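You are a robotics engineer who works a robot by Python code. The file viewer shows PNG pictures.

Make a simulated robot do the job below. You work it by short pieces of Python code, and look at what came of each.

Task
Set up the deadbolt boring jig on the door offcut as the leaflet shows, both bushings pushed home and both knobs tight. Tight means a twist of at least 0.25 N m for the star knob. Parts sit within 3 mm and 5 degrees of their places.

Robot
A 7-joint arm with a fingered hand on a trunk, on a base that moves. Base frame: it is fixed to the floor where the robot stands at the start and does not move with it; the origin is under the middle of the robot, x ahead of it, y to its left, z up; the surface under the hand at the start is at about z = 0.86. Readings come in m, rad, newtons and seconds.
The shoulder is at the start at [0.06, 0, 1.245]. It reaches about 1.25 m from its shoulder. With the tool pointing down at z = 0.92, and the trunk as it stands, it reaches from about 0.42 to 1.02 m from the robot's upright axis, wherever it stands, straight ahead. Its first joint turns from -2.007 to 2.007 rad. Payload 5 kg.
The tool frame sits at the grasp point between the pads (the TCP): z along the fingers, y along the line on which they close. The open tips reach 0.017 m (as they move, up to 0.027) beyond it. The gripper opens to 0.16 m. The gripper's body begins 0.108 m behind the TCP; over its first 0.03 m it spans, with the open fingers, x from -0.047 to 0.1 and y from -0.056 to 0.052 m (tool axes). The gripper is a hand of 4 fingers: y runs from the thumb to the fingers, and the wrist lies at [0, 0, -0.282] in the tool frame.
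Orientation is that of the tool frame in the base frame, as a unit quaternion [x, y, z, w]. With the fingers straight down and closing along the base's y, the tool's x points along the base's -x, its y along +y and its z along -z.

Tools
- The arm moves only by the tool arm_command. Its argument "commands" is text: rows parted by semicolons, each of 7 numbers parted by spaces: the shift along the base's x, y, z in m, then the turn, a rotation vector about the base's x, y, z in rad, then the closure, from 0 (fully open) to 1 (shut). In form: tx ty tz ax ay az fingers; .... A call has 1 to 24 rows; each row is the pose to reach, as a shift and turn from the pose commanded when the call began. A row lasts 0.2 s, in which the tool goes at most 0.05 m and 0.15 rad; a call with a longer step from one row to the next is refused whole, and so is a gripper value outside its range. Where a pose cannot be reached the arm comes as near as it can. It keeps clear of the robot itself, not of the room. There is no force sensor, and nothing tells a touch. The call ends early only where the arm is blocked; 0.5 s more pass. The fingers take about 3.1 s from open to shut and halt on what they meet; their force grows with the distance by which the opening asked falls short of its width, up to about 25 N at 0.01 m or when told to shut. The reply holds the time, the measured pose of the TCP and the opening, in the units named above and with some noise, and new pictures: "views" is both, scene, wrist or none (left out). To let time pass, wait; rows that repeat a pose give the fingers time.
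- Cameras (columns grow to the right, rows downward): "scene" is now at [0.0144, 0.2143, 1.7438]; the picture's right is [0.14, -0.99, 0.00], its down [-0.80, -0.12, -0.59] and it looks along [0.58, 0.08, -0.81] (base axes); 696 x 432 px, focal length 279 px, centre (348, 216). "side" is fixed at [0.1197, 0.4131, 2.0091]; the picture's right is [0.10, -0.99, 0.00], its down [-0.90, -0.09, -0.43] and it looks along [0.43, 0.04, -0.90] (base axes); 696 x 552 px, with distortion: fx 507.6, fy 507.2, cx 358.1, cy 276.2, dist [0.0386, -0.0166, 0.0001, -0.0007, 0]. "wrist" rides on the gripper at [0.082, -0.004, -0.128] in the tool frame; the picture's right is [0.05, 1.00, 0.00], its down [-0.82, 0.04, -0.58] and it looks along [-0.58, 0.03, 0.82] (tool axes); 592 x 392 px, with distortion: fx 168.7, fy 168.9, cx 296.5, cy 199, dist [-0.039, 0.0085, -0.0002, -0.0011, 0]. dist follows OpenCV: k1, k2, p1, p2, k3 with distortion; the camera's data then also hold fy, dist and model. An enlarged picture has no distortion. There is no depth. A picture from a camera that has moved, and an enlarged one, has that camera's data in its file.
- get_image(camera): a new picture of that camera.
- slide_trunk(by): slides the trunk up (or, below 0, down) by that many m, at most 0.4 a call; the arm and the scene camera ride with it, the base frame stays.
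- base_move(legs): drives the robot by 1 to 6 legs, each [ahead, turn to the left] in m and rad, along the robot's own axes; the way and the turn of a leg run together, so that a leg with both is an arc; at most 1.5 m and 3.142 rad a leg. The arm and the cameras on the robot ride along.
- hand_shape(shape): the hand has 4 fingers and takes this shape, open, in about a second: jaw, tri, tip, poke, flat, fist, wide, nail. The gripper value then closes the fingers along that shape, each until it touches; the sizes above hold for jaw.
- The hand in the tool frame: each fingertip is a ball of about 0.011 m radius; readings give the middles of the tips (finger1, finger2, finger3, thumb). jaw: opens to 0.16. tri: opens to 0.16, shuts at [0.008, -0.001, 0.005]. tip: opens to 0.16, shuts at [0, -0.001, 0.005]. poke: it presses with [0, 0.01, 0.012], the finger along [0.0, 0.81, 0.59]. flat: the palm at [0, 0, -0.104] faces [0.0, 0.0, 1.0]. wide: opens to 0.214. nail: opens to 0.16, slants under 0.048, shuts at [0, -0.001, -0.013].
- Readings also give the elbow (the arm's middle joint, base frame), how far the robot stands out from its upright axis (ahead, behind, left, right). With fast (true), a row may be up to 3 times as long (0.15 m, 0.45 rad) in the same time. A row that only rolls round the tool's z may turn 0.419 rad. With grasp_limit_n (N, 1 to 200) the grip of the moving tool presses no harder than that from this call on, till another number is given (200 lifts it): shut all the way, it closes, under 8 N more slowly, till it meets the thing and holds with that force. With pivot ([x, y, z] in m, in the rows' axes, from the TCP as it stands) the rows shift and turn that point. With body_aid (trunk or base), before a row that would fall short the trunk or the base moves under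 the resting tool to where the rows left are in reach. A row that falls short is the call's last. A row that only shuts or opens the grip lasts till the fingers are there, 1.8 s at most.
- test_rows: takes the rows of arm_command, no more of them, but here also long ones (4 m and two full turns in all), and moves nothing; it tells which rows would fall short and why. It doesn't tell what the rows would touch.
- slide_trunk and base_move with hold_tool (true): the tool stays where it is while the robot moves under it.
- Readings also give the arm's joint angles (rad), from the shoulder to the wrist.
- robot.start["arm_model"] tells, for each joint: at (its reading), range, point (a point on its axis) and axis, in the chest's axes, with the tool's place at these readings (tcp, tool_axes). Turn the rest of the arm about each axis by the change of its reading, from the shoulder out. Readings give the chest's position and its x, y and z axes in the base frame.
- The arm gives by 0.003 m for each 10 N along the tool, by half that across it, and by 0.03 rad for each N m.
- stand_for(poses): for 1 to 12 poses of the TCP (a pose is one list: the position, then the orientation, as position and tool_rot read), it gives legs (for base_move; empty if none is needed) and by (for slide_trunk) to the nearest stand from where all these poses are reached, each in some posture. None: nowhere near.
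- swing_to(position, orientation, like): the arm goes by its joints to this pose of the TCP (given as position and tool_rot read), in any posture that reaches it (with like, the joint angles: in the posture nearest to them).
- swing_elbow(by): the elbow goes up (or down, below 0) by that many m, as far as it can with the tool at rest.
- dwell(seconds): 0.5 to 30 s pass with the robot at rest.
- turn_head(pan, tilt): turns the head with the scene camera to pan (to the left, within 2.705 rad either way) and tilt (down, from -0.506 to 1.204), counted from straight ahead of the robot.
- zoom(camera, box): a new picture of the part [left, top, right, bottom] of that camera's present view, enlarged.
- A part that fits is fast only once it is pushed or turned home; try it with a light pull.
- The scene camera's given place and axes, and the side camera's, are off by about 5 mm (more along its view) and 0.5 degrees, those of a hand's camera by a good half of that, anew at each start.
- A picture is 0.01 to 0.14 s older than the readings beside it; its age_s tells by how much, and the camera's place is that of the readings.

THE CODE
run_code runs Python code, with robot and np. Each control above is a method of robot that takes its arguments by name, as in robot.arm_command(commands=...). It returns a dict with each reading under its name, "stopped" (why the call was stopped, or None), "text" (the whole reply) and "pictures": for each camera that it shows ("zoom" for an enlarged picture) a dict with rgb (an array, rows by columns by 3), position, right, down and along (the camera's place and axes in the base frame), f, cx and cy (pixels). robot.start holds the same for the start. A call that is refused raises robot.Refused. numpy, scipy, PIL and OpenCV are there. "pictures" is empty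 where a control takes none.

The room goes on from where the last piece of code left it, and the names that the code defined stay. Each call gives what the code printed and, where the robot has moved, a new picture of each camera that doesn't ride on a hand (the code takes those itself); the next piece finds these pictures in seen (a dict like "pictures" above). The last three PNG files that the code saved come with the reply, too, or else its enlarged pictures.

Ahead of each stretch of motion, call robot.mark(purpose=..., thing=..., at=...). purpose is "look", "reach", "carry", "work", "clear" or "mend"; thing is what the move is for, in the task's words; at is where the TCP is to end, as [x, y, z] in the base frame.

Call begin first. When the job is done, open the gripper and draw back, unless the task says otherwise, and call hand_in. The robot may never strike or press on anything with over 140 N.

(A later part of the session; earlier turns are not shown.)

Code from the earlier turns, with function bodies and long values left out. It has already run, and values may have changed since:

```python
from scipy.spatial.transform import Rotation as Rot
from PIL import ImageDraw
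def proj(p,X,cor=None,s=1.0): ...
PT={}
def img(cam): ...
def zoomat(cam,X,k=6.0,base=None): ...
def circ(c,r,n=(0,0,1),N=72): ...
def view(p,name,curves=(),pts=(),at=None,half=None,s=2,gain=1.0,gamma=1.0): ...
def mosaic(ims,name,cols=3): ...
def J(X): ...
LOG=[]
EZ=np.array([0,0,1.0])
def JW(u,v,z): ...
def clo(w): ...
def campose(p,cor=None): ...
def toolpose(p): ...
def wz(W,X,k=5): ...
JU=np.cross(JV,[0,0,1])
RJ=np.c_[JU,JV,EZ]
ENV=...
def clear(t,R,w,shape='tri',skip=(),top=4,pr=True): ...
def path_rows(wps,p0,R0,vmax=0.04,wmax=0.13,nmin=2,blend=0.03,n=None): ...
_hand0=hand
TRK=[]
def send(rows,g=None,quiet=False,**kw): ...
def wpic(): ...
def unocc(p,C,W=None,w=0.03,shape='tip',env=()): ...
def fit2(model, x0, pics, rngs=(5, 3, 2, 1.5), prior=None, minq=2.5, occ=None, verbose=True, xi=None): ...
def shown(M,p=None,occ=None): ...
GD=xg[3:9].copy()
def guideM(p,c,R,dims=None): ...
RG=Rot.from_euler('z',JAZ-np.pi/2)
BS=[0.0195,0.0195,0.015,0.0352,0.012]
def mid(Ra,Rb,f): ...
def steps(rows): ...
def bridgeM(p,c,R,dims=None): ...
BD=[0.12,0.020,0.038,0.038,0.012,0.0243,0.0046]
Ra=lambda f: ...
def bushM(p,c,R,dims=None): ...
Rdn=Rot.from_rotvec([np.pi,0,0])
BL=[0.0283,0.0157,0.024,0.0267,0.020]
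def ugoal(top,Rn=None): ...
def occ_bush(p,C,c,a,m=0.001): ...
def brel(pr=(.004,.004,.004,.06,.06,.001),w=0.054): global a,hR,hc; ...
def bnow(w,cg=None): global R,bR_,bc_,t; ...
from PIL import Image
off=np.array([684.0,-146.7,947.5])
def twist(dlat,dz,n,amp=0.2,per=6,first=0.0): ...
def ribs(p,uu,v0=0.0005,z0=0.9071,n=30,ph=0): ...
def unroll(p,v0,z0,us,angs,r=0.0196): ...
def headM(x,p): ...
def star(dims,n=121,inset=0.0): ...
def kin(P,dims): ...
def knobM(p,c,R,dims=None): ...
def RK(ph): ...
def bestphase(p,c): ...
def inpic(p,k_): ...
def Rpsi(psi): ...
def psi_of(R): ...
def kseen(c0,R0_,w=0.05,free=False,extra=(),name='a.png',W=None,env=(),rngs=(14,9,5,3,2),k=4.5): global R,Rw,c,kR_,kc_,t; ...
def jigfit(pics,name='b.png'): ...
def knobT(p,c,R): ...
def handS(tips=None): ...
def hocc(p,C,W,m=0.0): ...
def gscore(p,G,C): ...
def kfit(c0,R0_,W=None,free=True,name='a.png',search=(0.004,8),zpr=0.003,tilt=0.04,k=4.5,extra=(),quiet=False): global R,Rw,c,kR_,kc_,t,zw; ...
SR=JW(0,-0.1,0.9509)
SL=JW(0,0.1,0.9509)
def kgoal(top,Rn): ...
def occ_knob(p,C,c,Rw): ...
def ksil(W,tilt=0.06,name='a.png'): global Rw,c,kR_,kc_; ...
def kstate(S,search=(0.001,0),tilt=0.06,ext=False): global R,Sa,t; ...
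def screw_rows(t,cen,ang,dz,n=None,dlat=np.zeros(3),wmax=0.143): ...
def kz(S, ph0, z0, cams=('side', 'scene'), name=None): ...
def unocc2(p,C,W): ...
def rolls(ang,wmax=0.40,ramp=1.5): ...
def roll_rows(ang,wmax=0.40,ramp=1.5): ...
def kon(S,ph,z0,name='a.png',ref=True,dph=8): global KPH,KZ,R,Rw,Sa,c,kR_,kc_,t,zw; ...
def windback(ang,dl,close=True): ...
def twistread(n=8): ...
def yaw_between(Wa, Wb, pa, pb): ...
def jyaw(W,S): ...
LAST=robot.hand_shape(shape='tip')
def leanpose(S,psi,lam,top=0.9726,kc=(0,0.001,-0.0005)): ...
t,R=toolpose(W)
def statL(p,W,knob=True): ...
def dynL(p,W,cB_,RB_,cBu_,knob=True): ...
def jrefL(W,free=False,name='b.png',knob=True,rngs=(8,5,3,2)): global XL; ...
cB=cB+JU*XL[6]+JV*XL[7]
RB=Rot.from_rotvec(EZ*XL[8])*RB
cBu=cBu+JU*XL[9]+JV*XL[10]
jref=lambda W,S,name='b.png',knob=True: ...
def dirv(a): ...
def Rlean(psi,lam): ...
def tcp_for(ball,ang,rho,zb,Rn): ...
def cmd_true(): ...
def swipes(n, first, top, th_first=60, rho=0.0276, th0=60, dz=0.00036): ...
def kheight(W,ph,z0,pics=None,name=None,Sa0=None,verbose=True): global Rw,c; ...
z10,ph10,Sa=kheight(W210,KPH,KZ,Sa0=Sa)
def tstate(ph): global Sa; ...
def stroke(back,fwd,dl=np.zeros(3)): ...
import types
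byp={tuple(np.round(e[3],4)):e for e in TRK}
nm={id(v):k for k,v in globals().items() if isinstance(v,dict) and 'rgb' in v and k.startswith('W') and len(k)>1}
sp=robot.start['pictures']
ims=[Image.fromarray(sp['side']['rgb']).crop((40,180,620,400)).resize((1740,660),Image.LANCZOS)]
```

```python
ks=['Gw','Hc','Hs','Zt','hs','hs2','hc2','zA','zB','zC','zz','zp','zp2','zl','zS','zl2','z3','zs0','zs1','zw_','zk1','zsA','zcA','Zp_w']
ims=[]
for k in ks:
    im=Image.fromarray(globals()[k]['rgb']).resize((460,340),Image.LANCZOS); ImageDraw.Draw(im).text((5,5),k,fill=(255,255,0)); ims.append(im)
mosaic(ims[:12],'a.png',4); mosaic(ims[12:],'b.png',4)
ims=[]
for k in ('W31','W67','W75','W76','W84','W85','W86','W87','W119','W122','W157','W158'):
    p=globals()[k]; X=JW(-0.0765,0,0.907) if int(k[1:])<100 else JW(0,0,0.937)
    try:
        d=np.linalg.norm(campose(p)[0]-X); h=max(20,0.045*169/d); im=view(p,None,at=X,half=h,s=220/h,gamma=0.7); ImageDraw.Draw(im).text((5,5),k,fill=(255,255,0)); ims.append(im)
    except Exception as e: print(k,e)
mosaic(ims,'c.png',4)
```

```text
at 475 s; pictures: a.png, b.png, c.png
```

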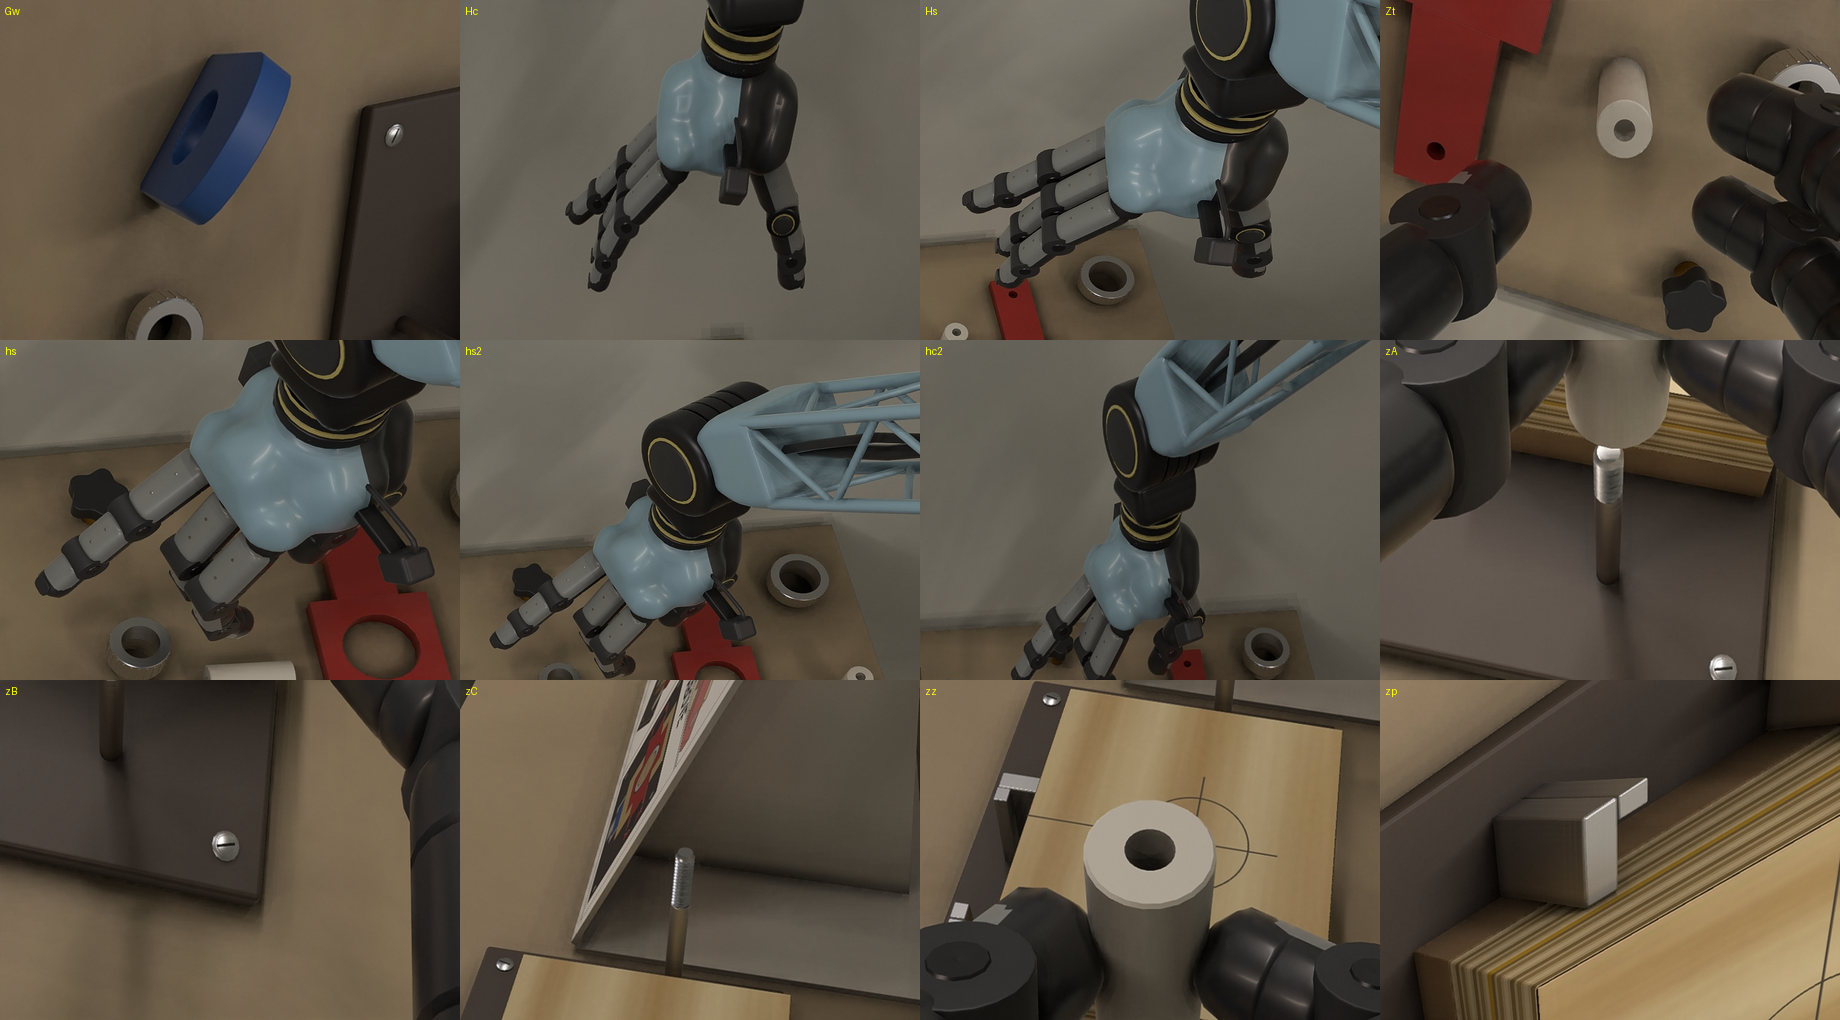

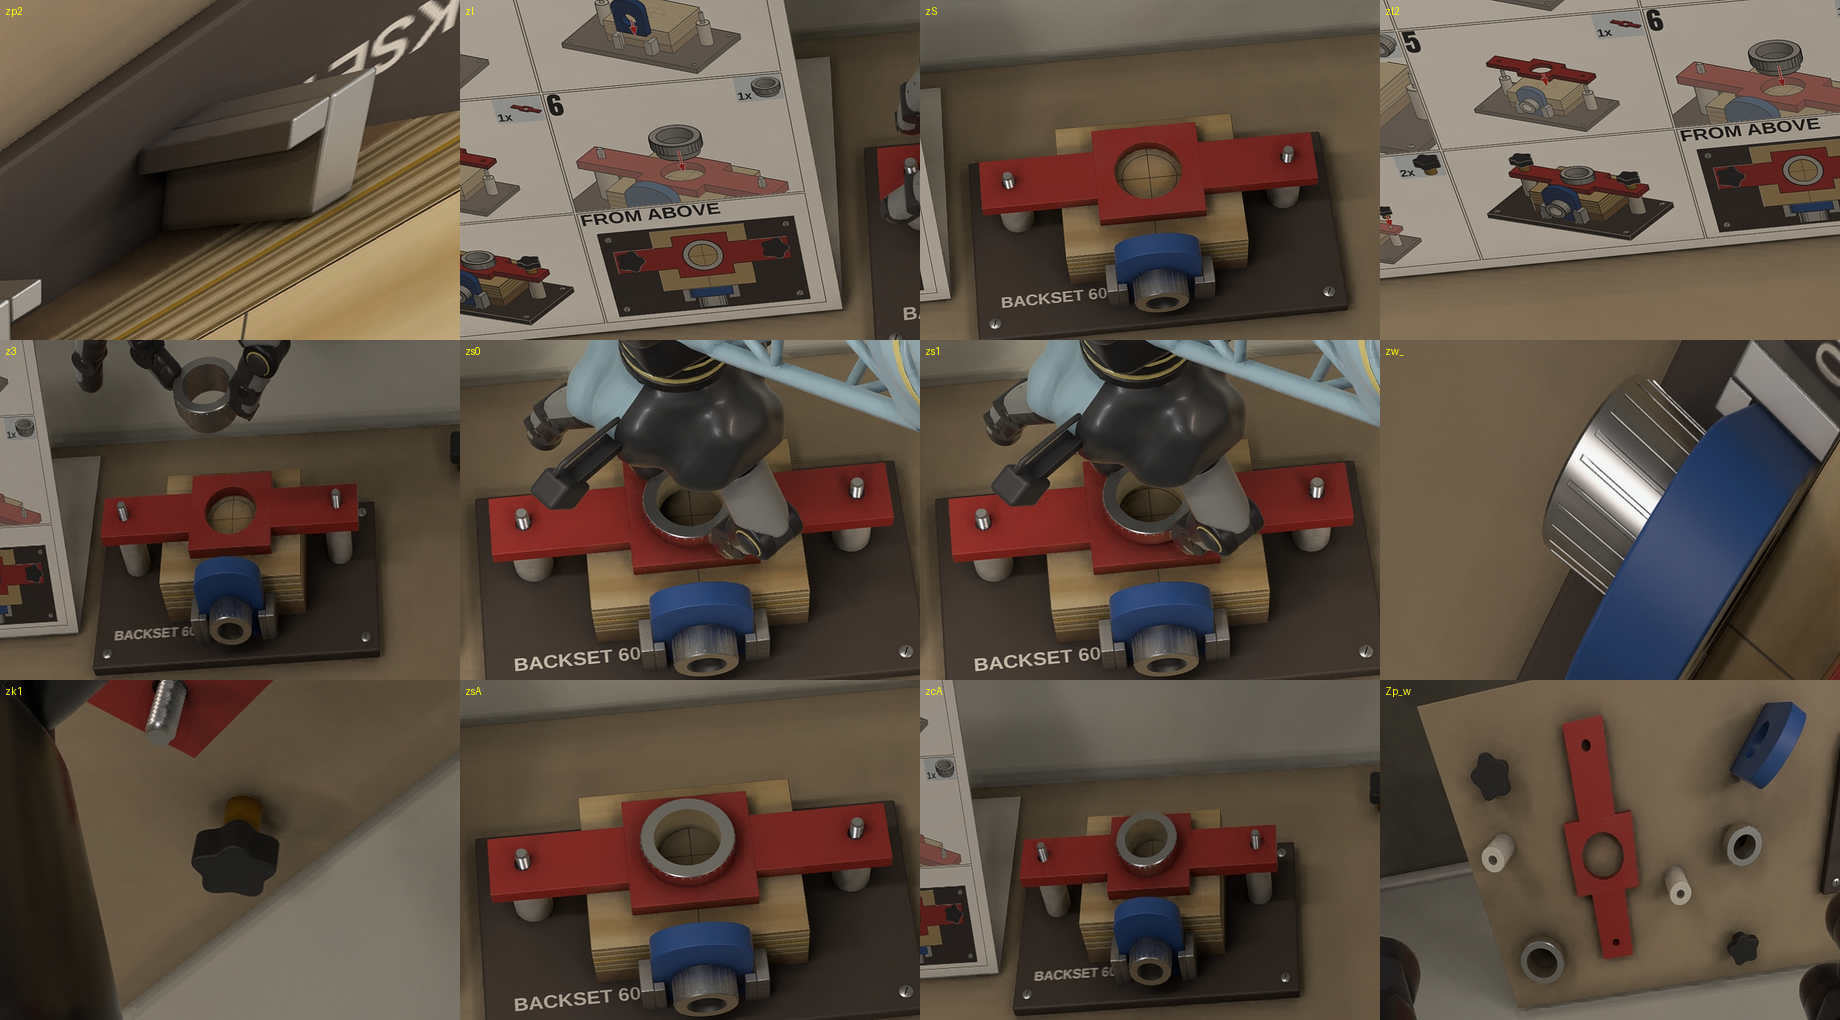

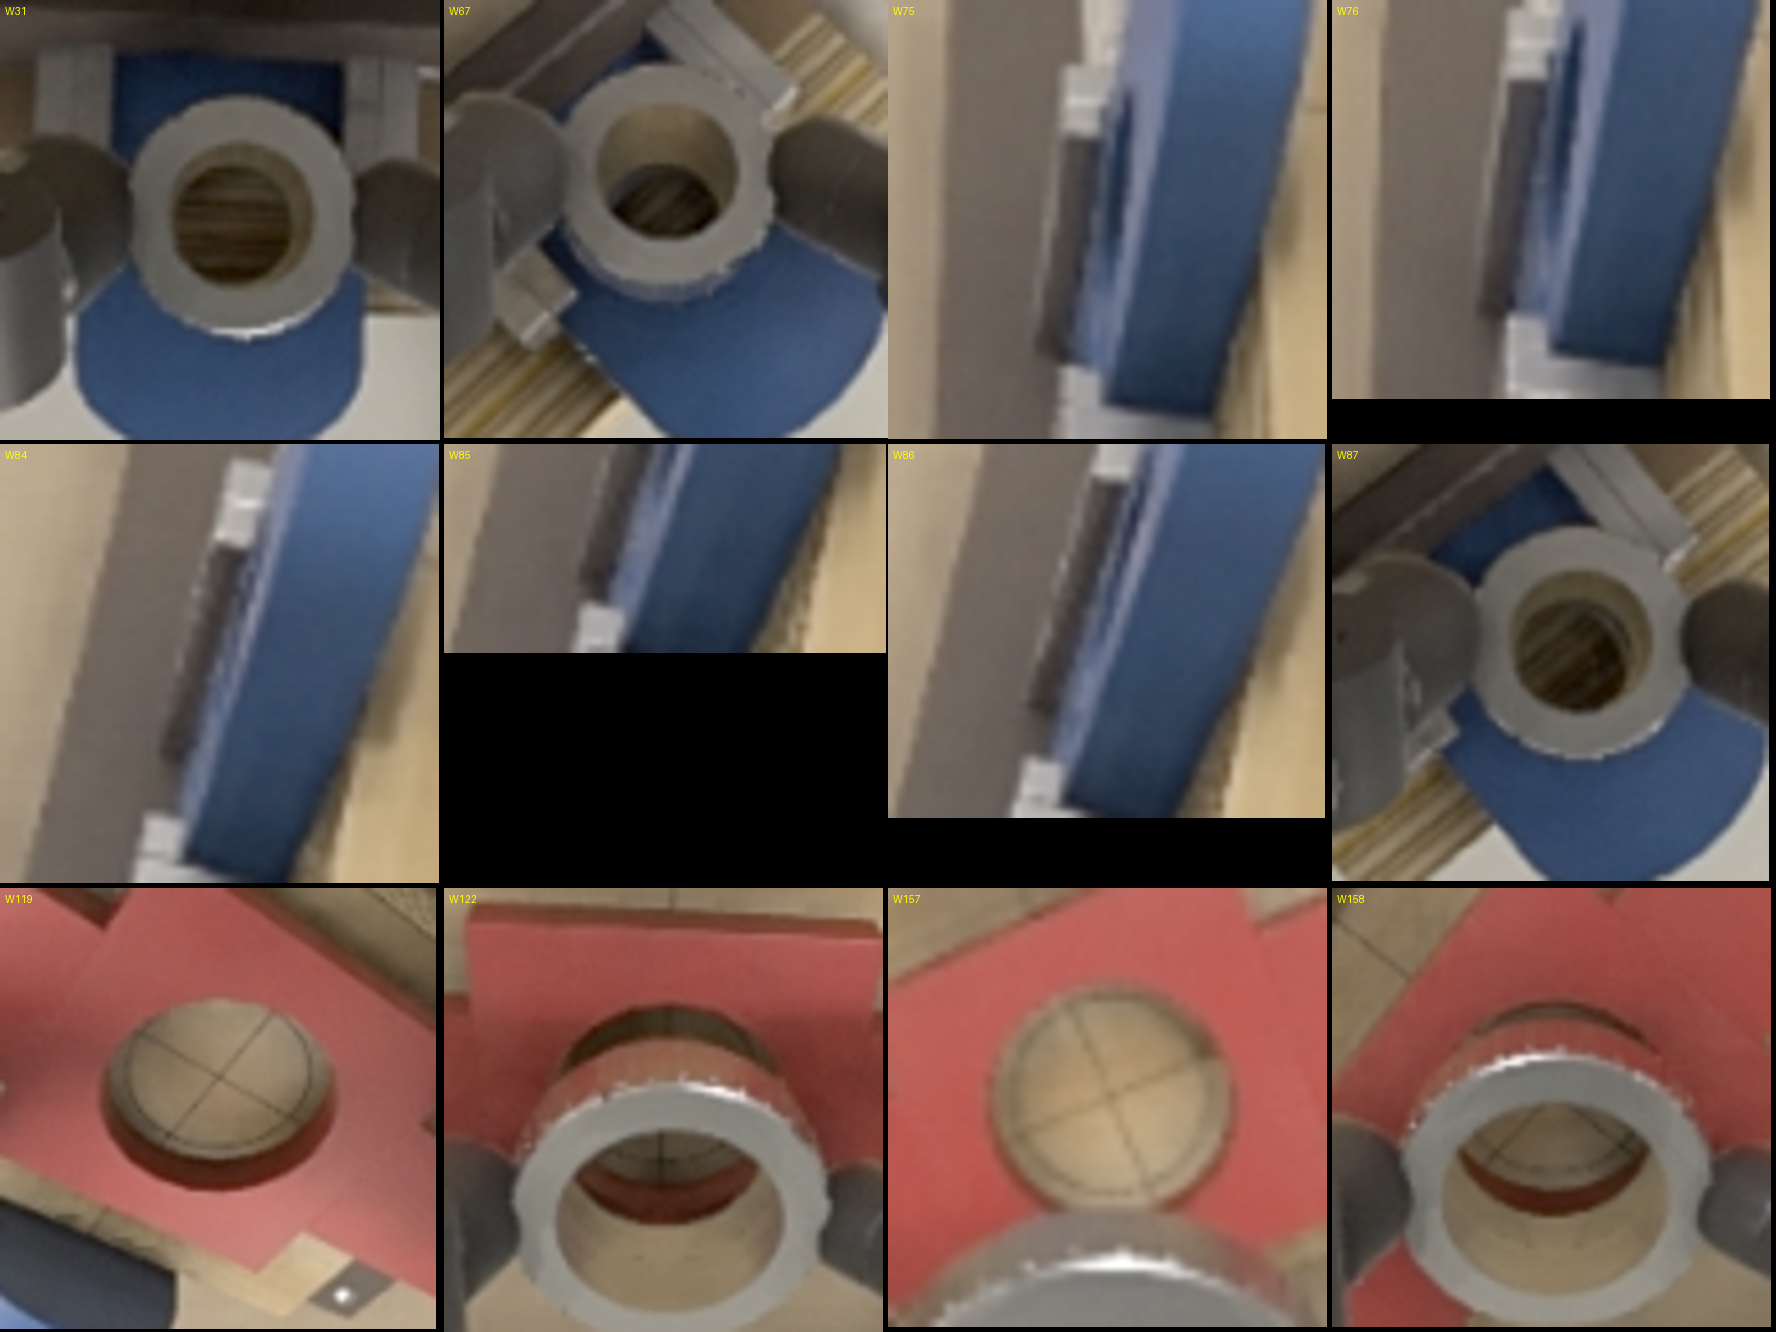

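```python
p0=cmd_true(); tr=t-(Sa-SL); Rc=R
ENV['knobL']=lambda P:np.maximum(np.hypot(*(np.atleast_2d(P)-SL)[:,:2].T)-0.0197,np.maximum(np.atleast_2d(P)[:,2]-0.968,0.956-np.atleast_2d(P)[:,2]))
Re=Rpsi(135); te=JW(-0.13,-0.05,1.11)
pr_=path_rows([(p0+EZ*0.035-JU*0.003,Rc),(JW(-0.05,0.04,1.06),mid(Rc,Re,0.4)),(te,Re)],p0,Rc,vmax=0.035,wmax=0.13,blend=0.025)
rows=[np.zeros(6)]+pr_; ws=[0.054]+[min(0.16,0.054+0.0125*i) for i in range(len(pr_))]; ws[-1]=0.16
print(len(rows),steps(rows))
for r_,w_ in zip(rows,ws): print(round(w_,3),np.round(J(p0+r_[:3]),3),clear(p0+r_[:3],Rot.from_rotvec(r_[3:])*Rc,w_,'tip',skip=('studL',),pr=False)[:2])
assert min(clear(p0+r_[:3],Rot.from_rotvec(r_[3:])*Rc,w_,'tip',skip=('studL','knobL'),pr=False)[0][0] for r_,w_ in zip(rows,ws))>10
robot.mark(purpose='clear',thing='second star knob',at=[float(x) for x in te])
r=send(rows,[clo(w_) for w_ in ws])
W217=wpic(); t,R=toolpose(W217)
zw=wz(W217,JW(-0.02,0,0.93),2.6); view(zw,'a.png',s=1500/zw['rgb'].shape[1],gamma=0.8)
zs=zoomat('side',JW(-0.02,0,0.92),4); zc=zoomat('scene',JW(-0.02,0,0.92),6)
mosaic([view(zs,None,s=1.3,gamma=0.8),view(zc,None,s=1.3,gamma=0.8)],'b.png',2)
```

```text
11 (np.float64(0.032052967747699626), 0.04767509449791907)
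0.054 [-0.004  0.095  0.967] [(6.2, 'knobL', 'th'), (8.9, 'knobL', 'f2')]
0.054 [-0.005  0.095  0.975] [(5.7, 'knobL', 'th'), (9.5, 'knobL', 'f2')]
0.067 [-0.009  0.093  0.997] [(12.4, 'knobL', 'th'), (18.6, 'knobL', 'f2')]
0.079 [-0.021  0.078  1.02 ] [(35.4, 'knobL', 'f2'), (35.7, 'knobL', 'th')]
0.091 [-0.036  0.058  1.041] [(55.8, 'knobL', 'f2'), (56.1, 'knobL', 'th')]
0.104 [-0.052  0.038  1.06 ] [(74.7, 'knobL', 'th'), (76.4, 'knobL', 'f2')]
0.116 [-0.071  0.016  1.073] [(94.7, 'knobL', 'f3'), (94.7, 'knobL', 'th')]
0.129 [-0.091 -0.006  1.085] [(106.4, 'knobR', 'th'), (112.7, 'knobL', 'f3')]
0.142 [-0.11  -0.028  1.098] [(117.3, 'knobR', 'th'), (132.3, 'knobL', 'f3')]
0.154 [-0.125 -0.044  1.107] [(128.9, 'knobR', 'th'), (147.7, 'knobL', 'f3')]
0.16 [-0.13 -0.05  1.11] [(133.4, 'knobR', 'th'), (153.0, 'knobL', 'f3')]
{'t': 478.3, 'stopped': None, 'position': [0.5318, 0.4331, 1.1138], 'tool_rot': [-0.468, 0.884, -0.001, 0.002], 'opening': 0.101, 'joint angles': [-0.363, 0.518, 0.492, 1.826, -0.312, 0.871, -1.545]}
tips [[0.03, 0.1237, -0.0145], [-0.0003, 0.063, 0.0066], [-0.0296, 0.1242, -0.015], [0.0003, -0.0635, 0.0037]] chest [-0.0006, 0.0005, 1.2442]
at 479 s; pictures: scene, side, a.png, b.png
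```

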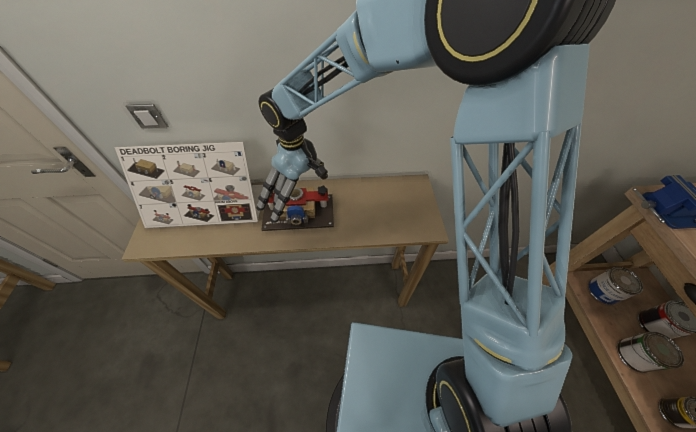

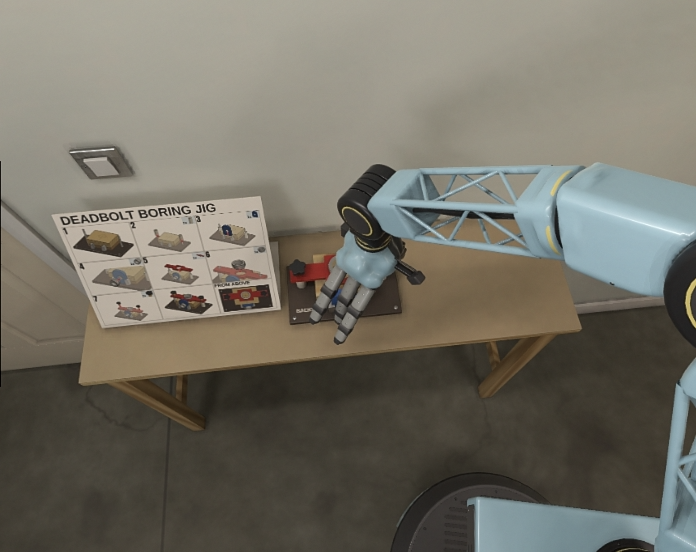

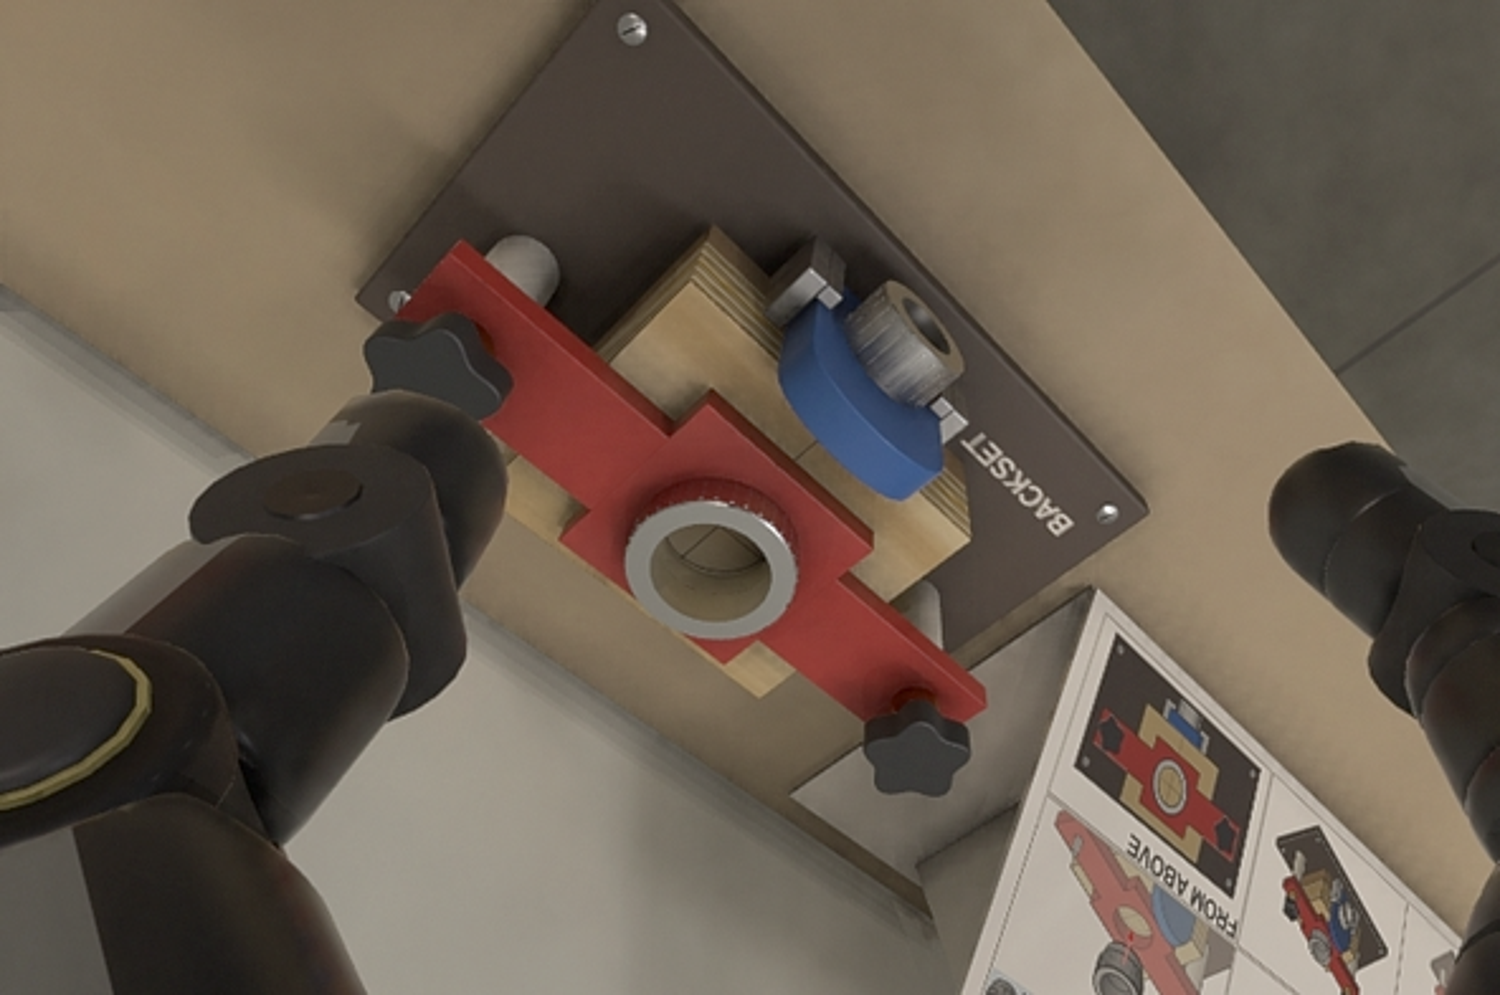

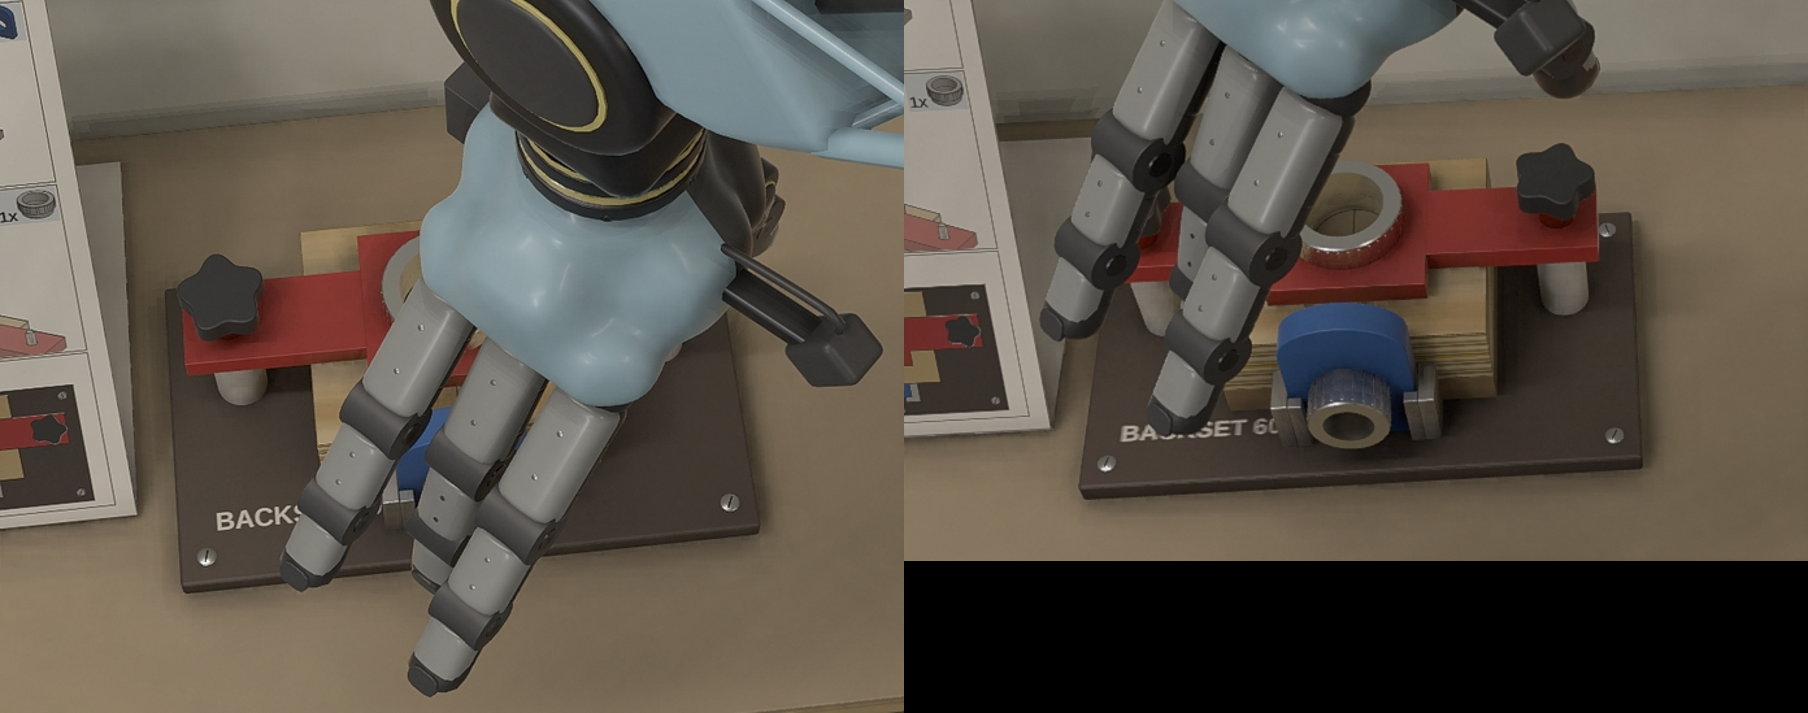

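```python
W=wpic(); W217=W; t,R=toolpose(W)
S_,L_=_hand0(0.14,'tip')
def hocc2(p,C,m=0.006):
    o,_=campose(p); D=C-o; Ln=np.linalg.norm(D,axis=1); U=D/Ln[:,None]; k=(L_!='cam') if p['cam']=='wrist' else np.ones(len(L_),bool)
    P=t+R.apply(S_[k,:3])-o; al=U@P.T; d2=(P*P).sum(1)[None]-al**2; rr=S_[k,3]+(m if p['cam']!='wrist' else 0.001)
    return ~((d2<rr**2)&(al>0.02)).any(1)
pics=[wz(W,JW(0,-0.08,0.95),5),wz(W,JW(0,0.08,0.95),5),wz(W,JW(-0.04,0,0.93),4.5),zoomat('side',JW(-0.02,0.06,0.93),6),zoomat('scene',JW(-0.02,-0.03,0.92),6)]
def inimg(p,C):
    uv=proj(p,C); H_,W_=p['rgb'].shape[:2]; return (uv[:,0]>12)&(uv[:,0]<W_-12)&(uv[:,1]>12)&(uv[:,1]<H_-12)
cL=np.r_[SL[:2],0.9677]; cR=np.r_[SR[:2],0.9675]; RL=RK(5.2); RR=RK(54); g0=JW(-0.0685,0,0.8716); cS=JW(-0.0957,0,0.9071)
PARTS={}
for p in pics:
    kn=lambda C:occ_knob(p,C,cL,RL)&occ_knob(p,C,cR,RR); base=lambda C,mk:mk&inimg(p,C)&hocc2(p,C)
    st=[]
    for k_ in('scrFL','scrFR','scrBR'):
        C=circ(np.array(PT[k_]),0.0042,EZ,30); st.append((C,base(C,np.ones(31,bool))&kn(C)&unocc(p,C,None,env=('guide','bridgeA','bridgeB','block','spR','spL'))))
    br=[(C,base(C,mk)&kn(C)&occ_bush(p,C,cBu,-EZ)&unocc(p,C,None,env=('guide',))) for C,mk in bridgeM(p,cB,RB)]
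    bu=[(C,base(C,mk)) for C,mk in bushM(p,cBu,Rdn)]
    kl=[(C,base(C,mk)) for C,mk in knobM(p,cL,RL)]; kr=[(C,base(C,mk)) for C,mk in knobM(p,cR,RR)]
    gd=[(C,base(C,mk)&(C[:,2]>0.93)) for C,mk in guideM(p,g0,RG)]
    sb=[(C,base(C,np.ones(len(C),bool))) for C in (circ(cS,0.0119,JU),)]
    PARTS[id(p)]=(st,br,bu,kl,kr,gd,sb)
def modF(x,p):
    st,br,bu,kl,kr,gd,sb=PARTS[id(p)]; j={'wrist':0,'side':3,'scene':6}[p['cam']]; o=JW(0,0,0.93)
    Q=Rot.from_rotvec(x[27:30]*(j==0)); T=lambda C:o+x[j:j+3]+Q.apply(C-o); mv=lambda M,d,c_=None,a_=0:[(T((C if c_ is None else c_+Rot.from_rotvec(EZ*a_).apply(C-c_))+RJ@np.array(d)),m) for C,m in M]
    return mv(st,[0,0,0])+mv(br,[x[9],x[10],0],cB,x[11])+mv(bu,x[12:15])+mv(kl,[0,0,x[15]],cL,x[16])+mv(kr,[0,0,x[17]],cR,x[18])+mv(gd,x[19:22])+mv(sb,x[22:25])
x=fit2(modF,np.zeros(30),pics,rngs=(6,4,3,2),prior=[.002]*3+[.001]*6+[.002,.002,.02]+[.002]*3+[.002,.2,.002,.2]+[.002]*6+[1,1]+[.003]*3,minq=1.5,verbose=False)
print('bridge',np.round((J(cB)+[x[9],x[10],0])*1000,1),'yaw',round(RB.as_euler('xyz',degrees=True)[2]+np.degrees(x[11])-np.degrees(np.arctan2(JU[1],JU[0]))+90,2))
print('large bushing top',np.round((J(cBu)+x[12:15])*1000,1))
print('left knob z %.4f lobe %.1f; right z %.4f lobe %.1f'%(cL[2]+x[15],5.2+np.degrees(x[16]),cR[2]+x[17],54+np.degrees(x[18])))
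print('guide',np.round((J(g0)+x[19:22])*1000,1),'small bushing face',np.round((J(cS)+x[22:25])*1000,1),'head gap mm %.1f'%((J(g0)[0]+x[19]-GD[1]/2-BS[1]-(J(cS)[0]+x[22]))*1000))
mosaic([view(p,None,shown(modF(x,p)),s=900/p['rgb'].shape[1],gamma=0.7) for p in (pics[0],pics[1],pics[2],pics[4])],'a.png',2)
a0=robot.start['pictures']['side']['rgb'].astype(int); a1=img('side')['rgb'].astype(int)
Image.fromarray(np.clip(np.abs(a1-a0)*3,0,255).astype(np.uint8)).resize((1392,1104)).save('b.png')
print(robot.dwell(seconds=0.5)['opening'] if False else LAST['opening'])
```

```text
bridge [  0.1   0.6 936.8] yaw -0.45
large bushing top [  0.5   1.3 952.5]
left knob z 0.9678 lobe 6.0; right z 0.9676 lobe 54.3
guide [-69.3   0.5 871.4] small bushing face [-97.2   0.6 907.4] head gap mm 0.6
0.101
at 479 s; pictures: a.png, b.png
```

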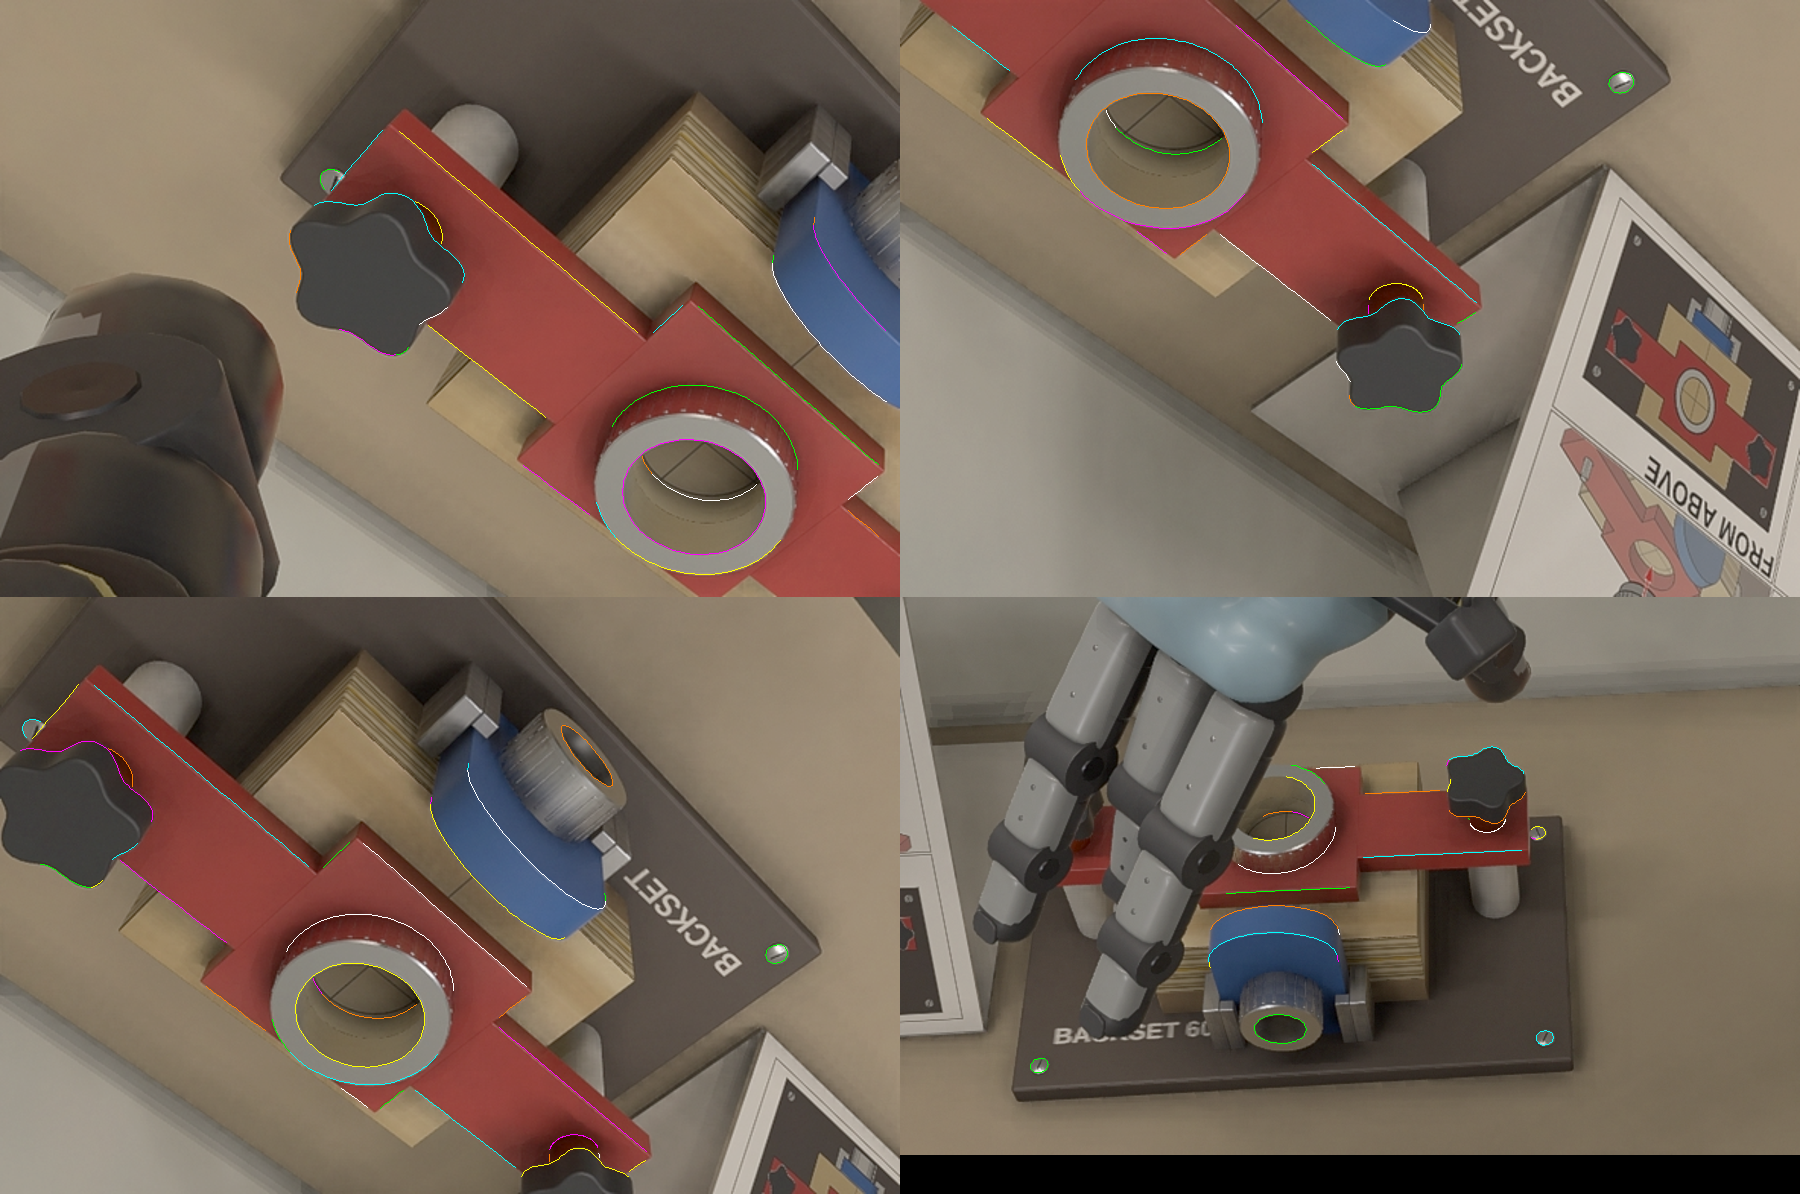

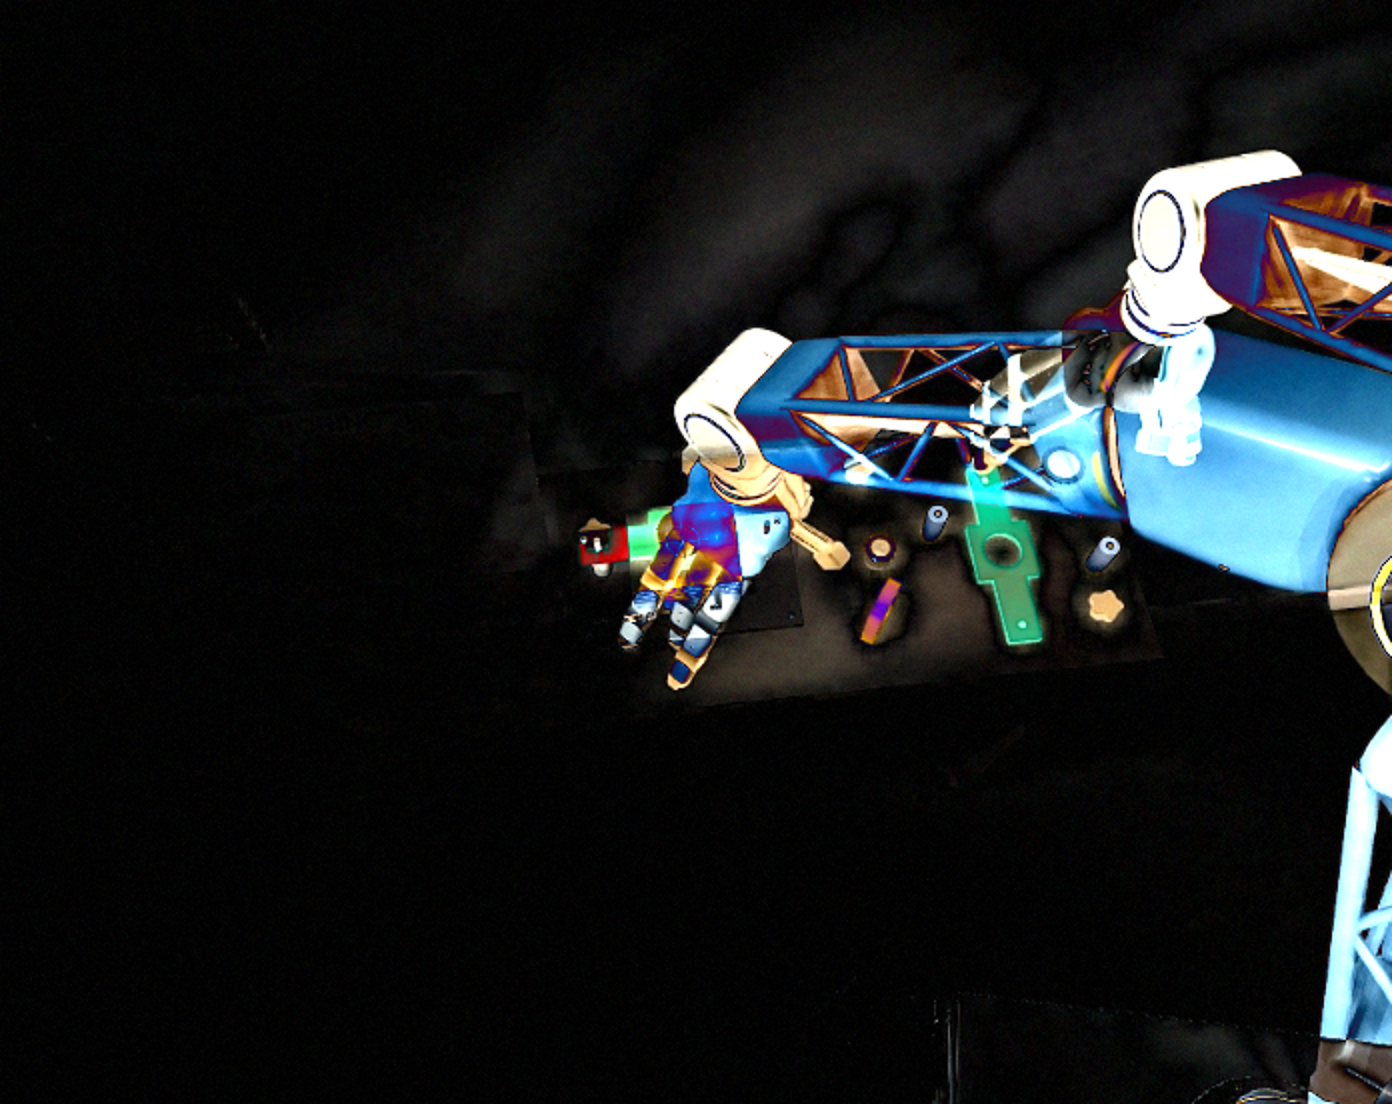

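Request:
hand_in()

```text
Handed in.
```

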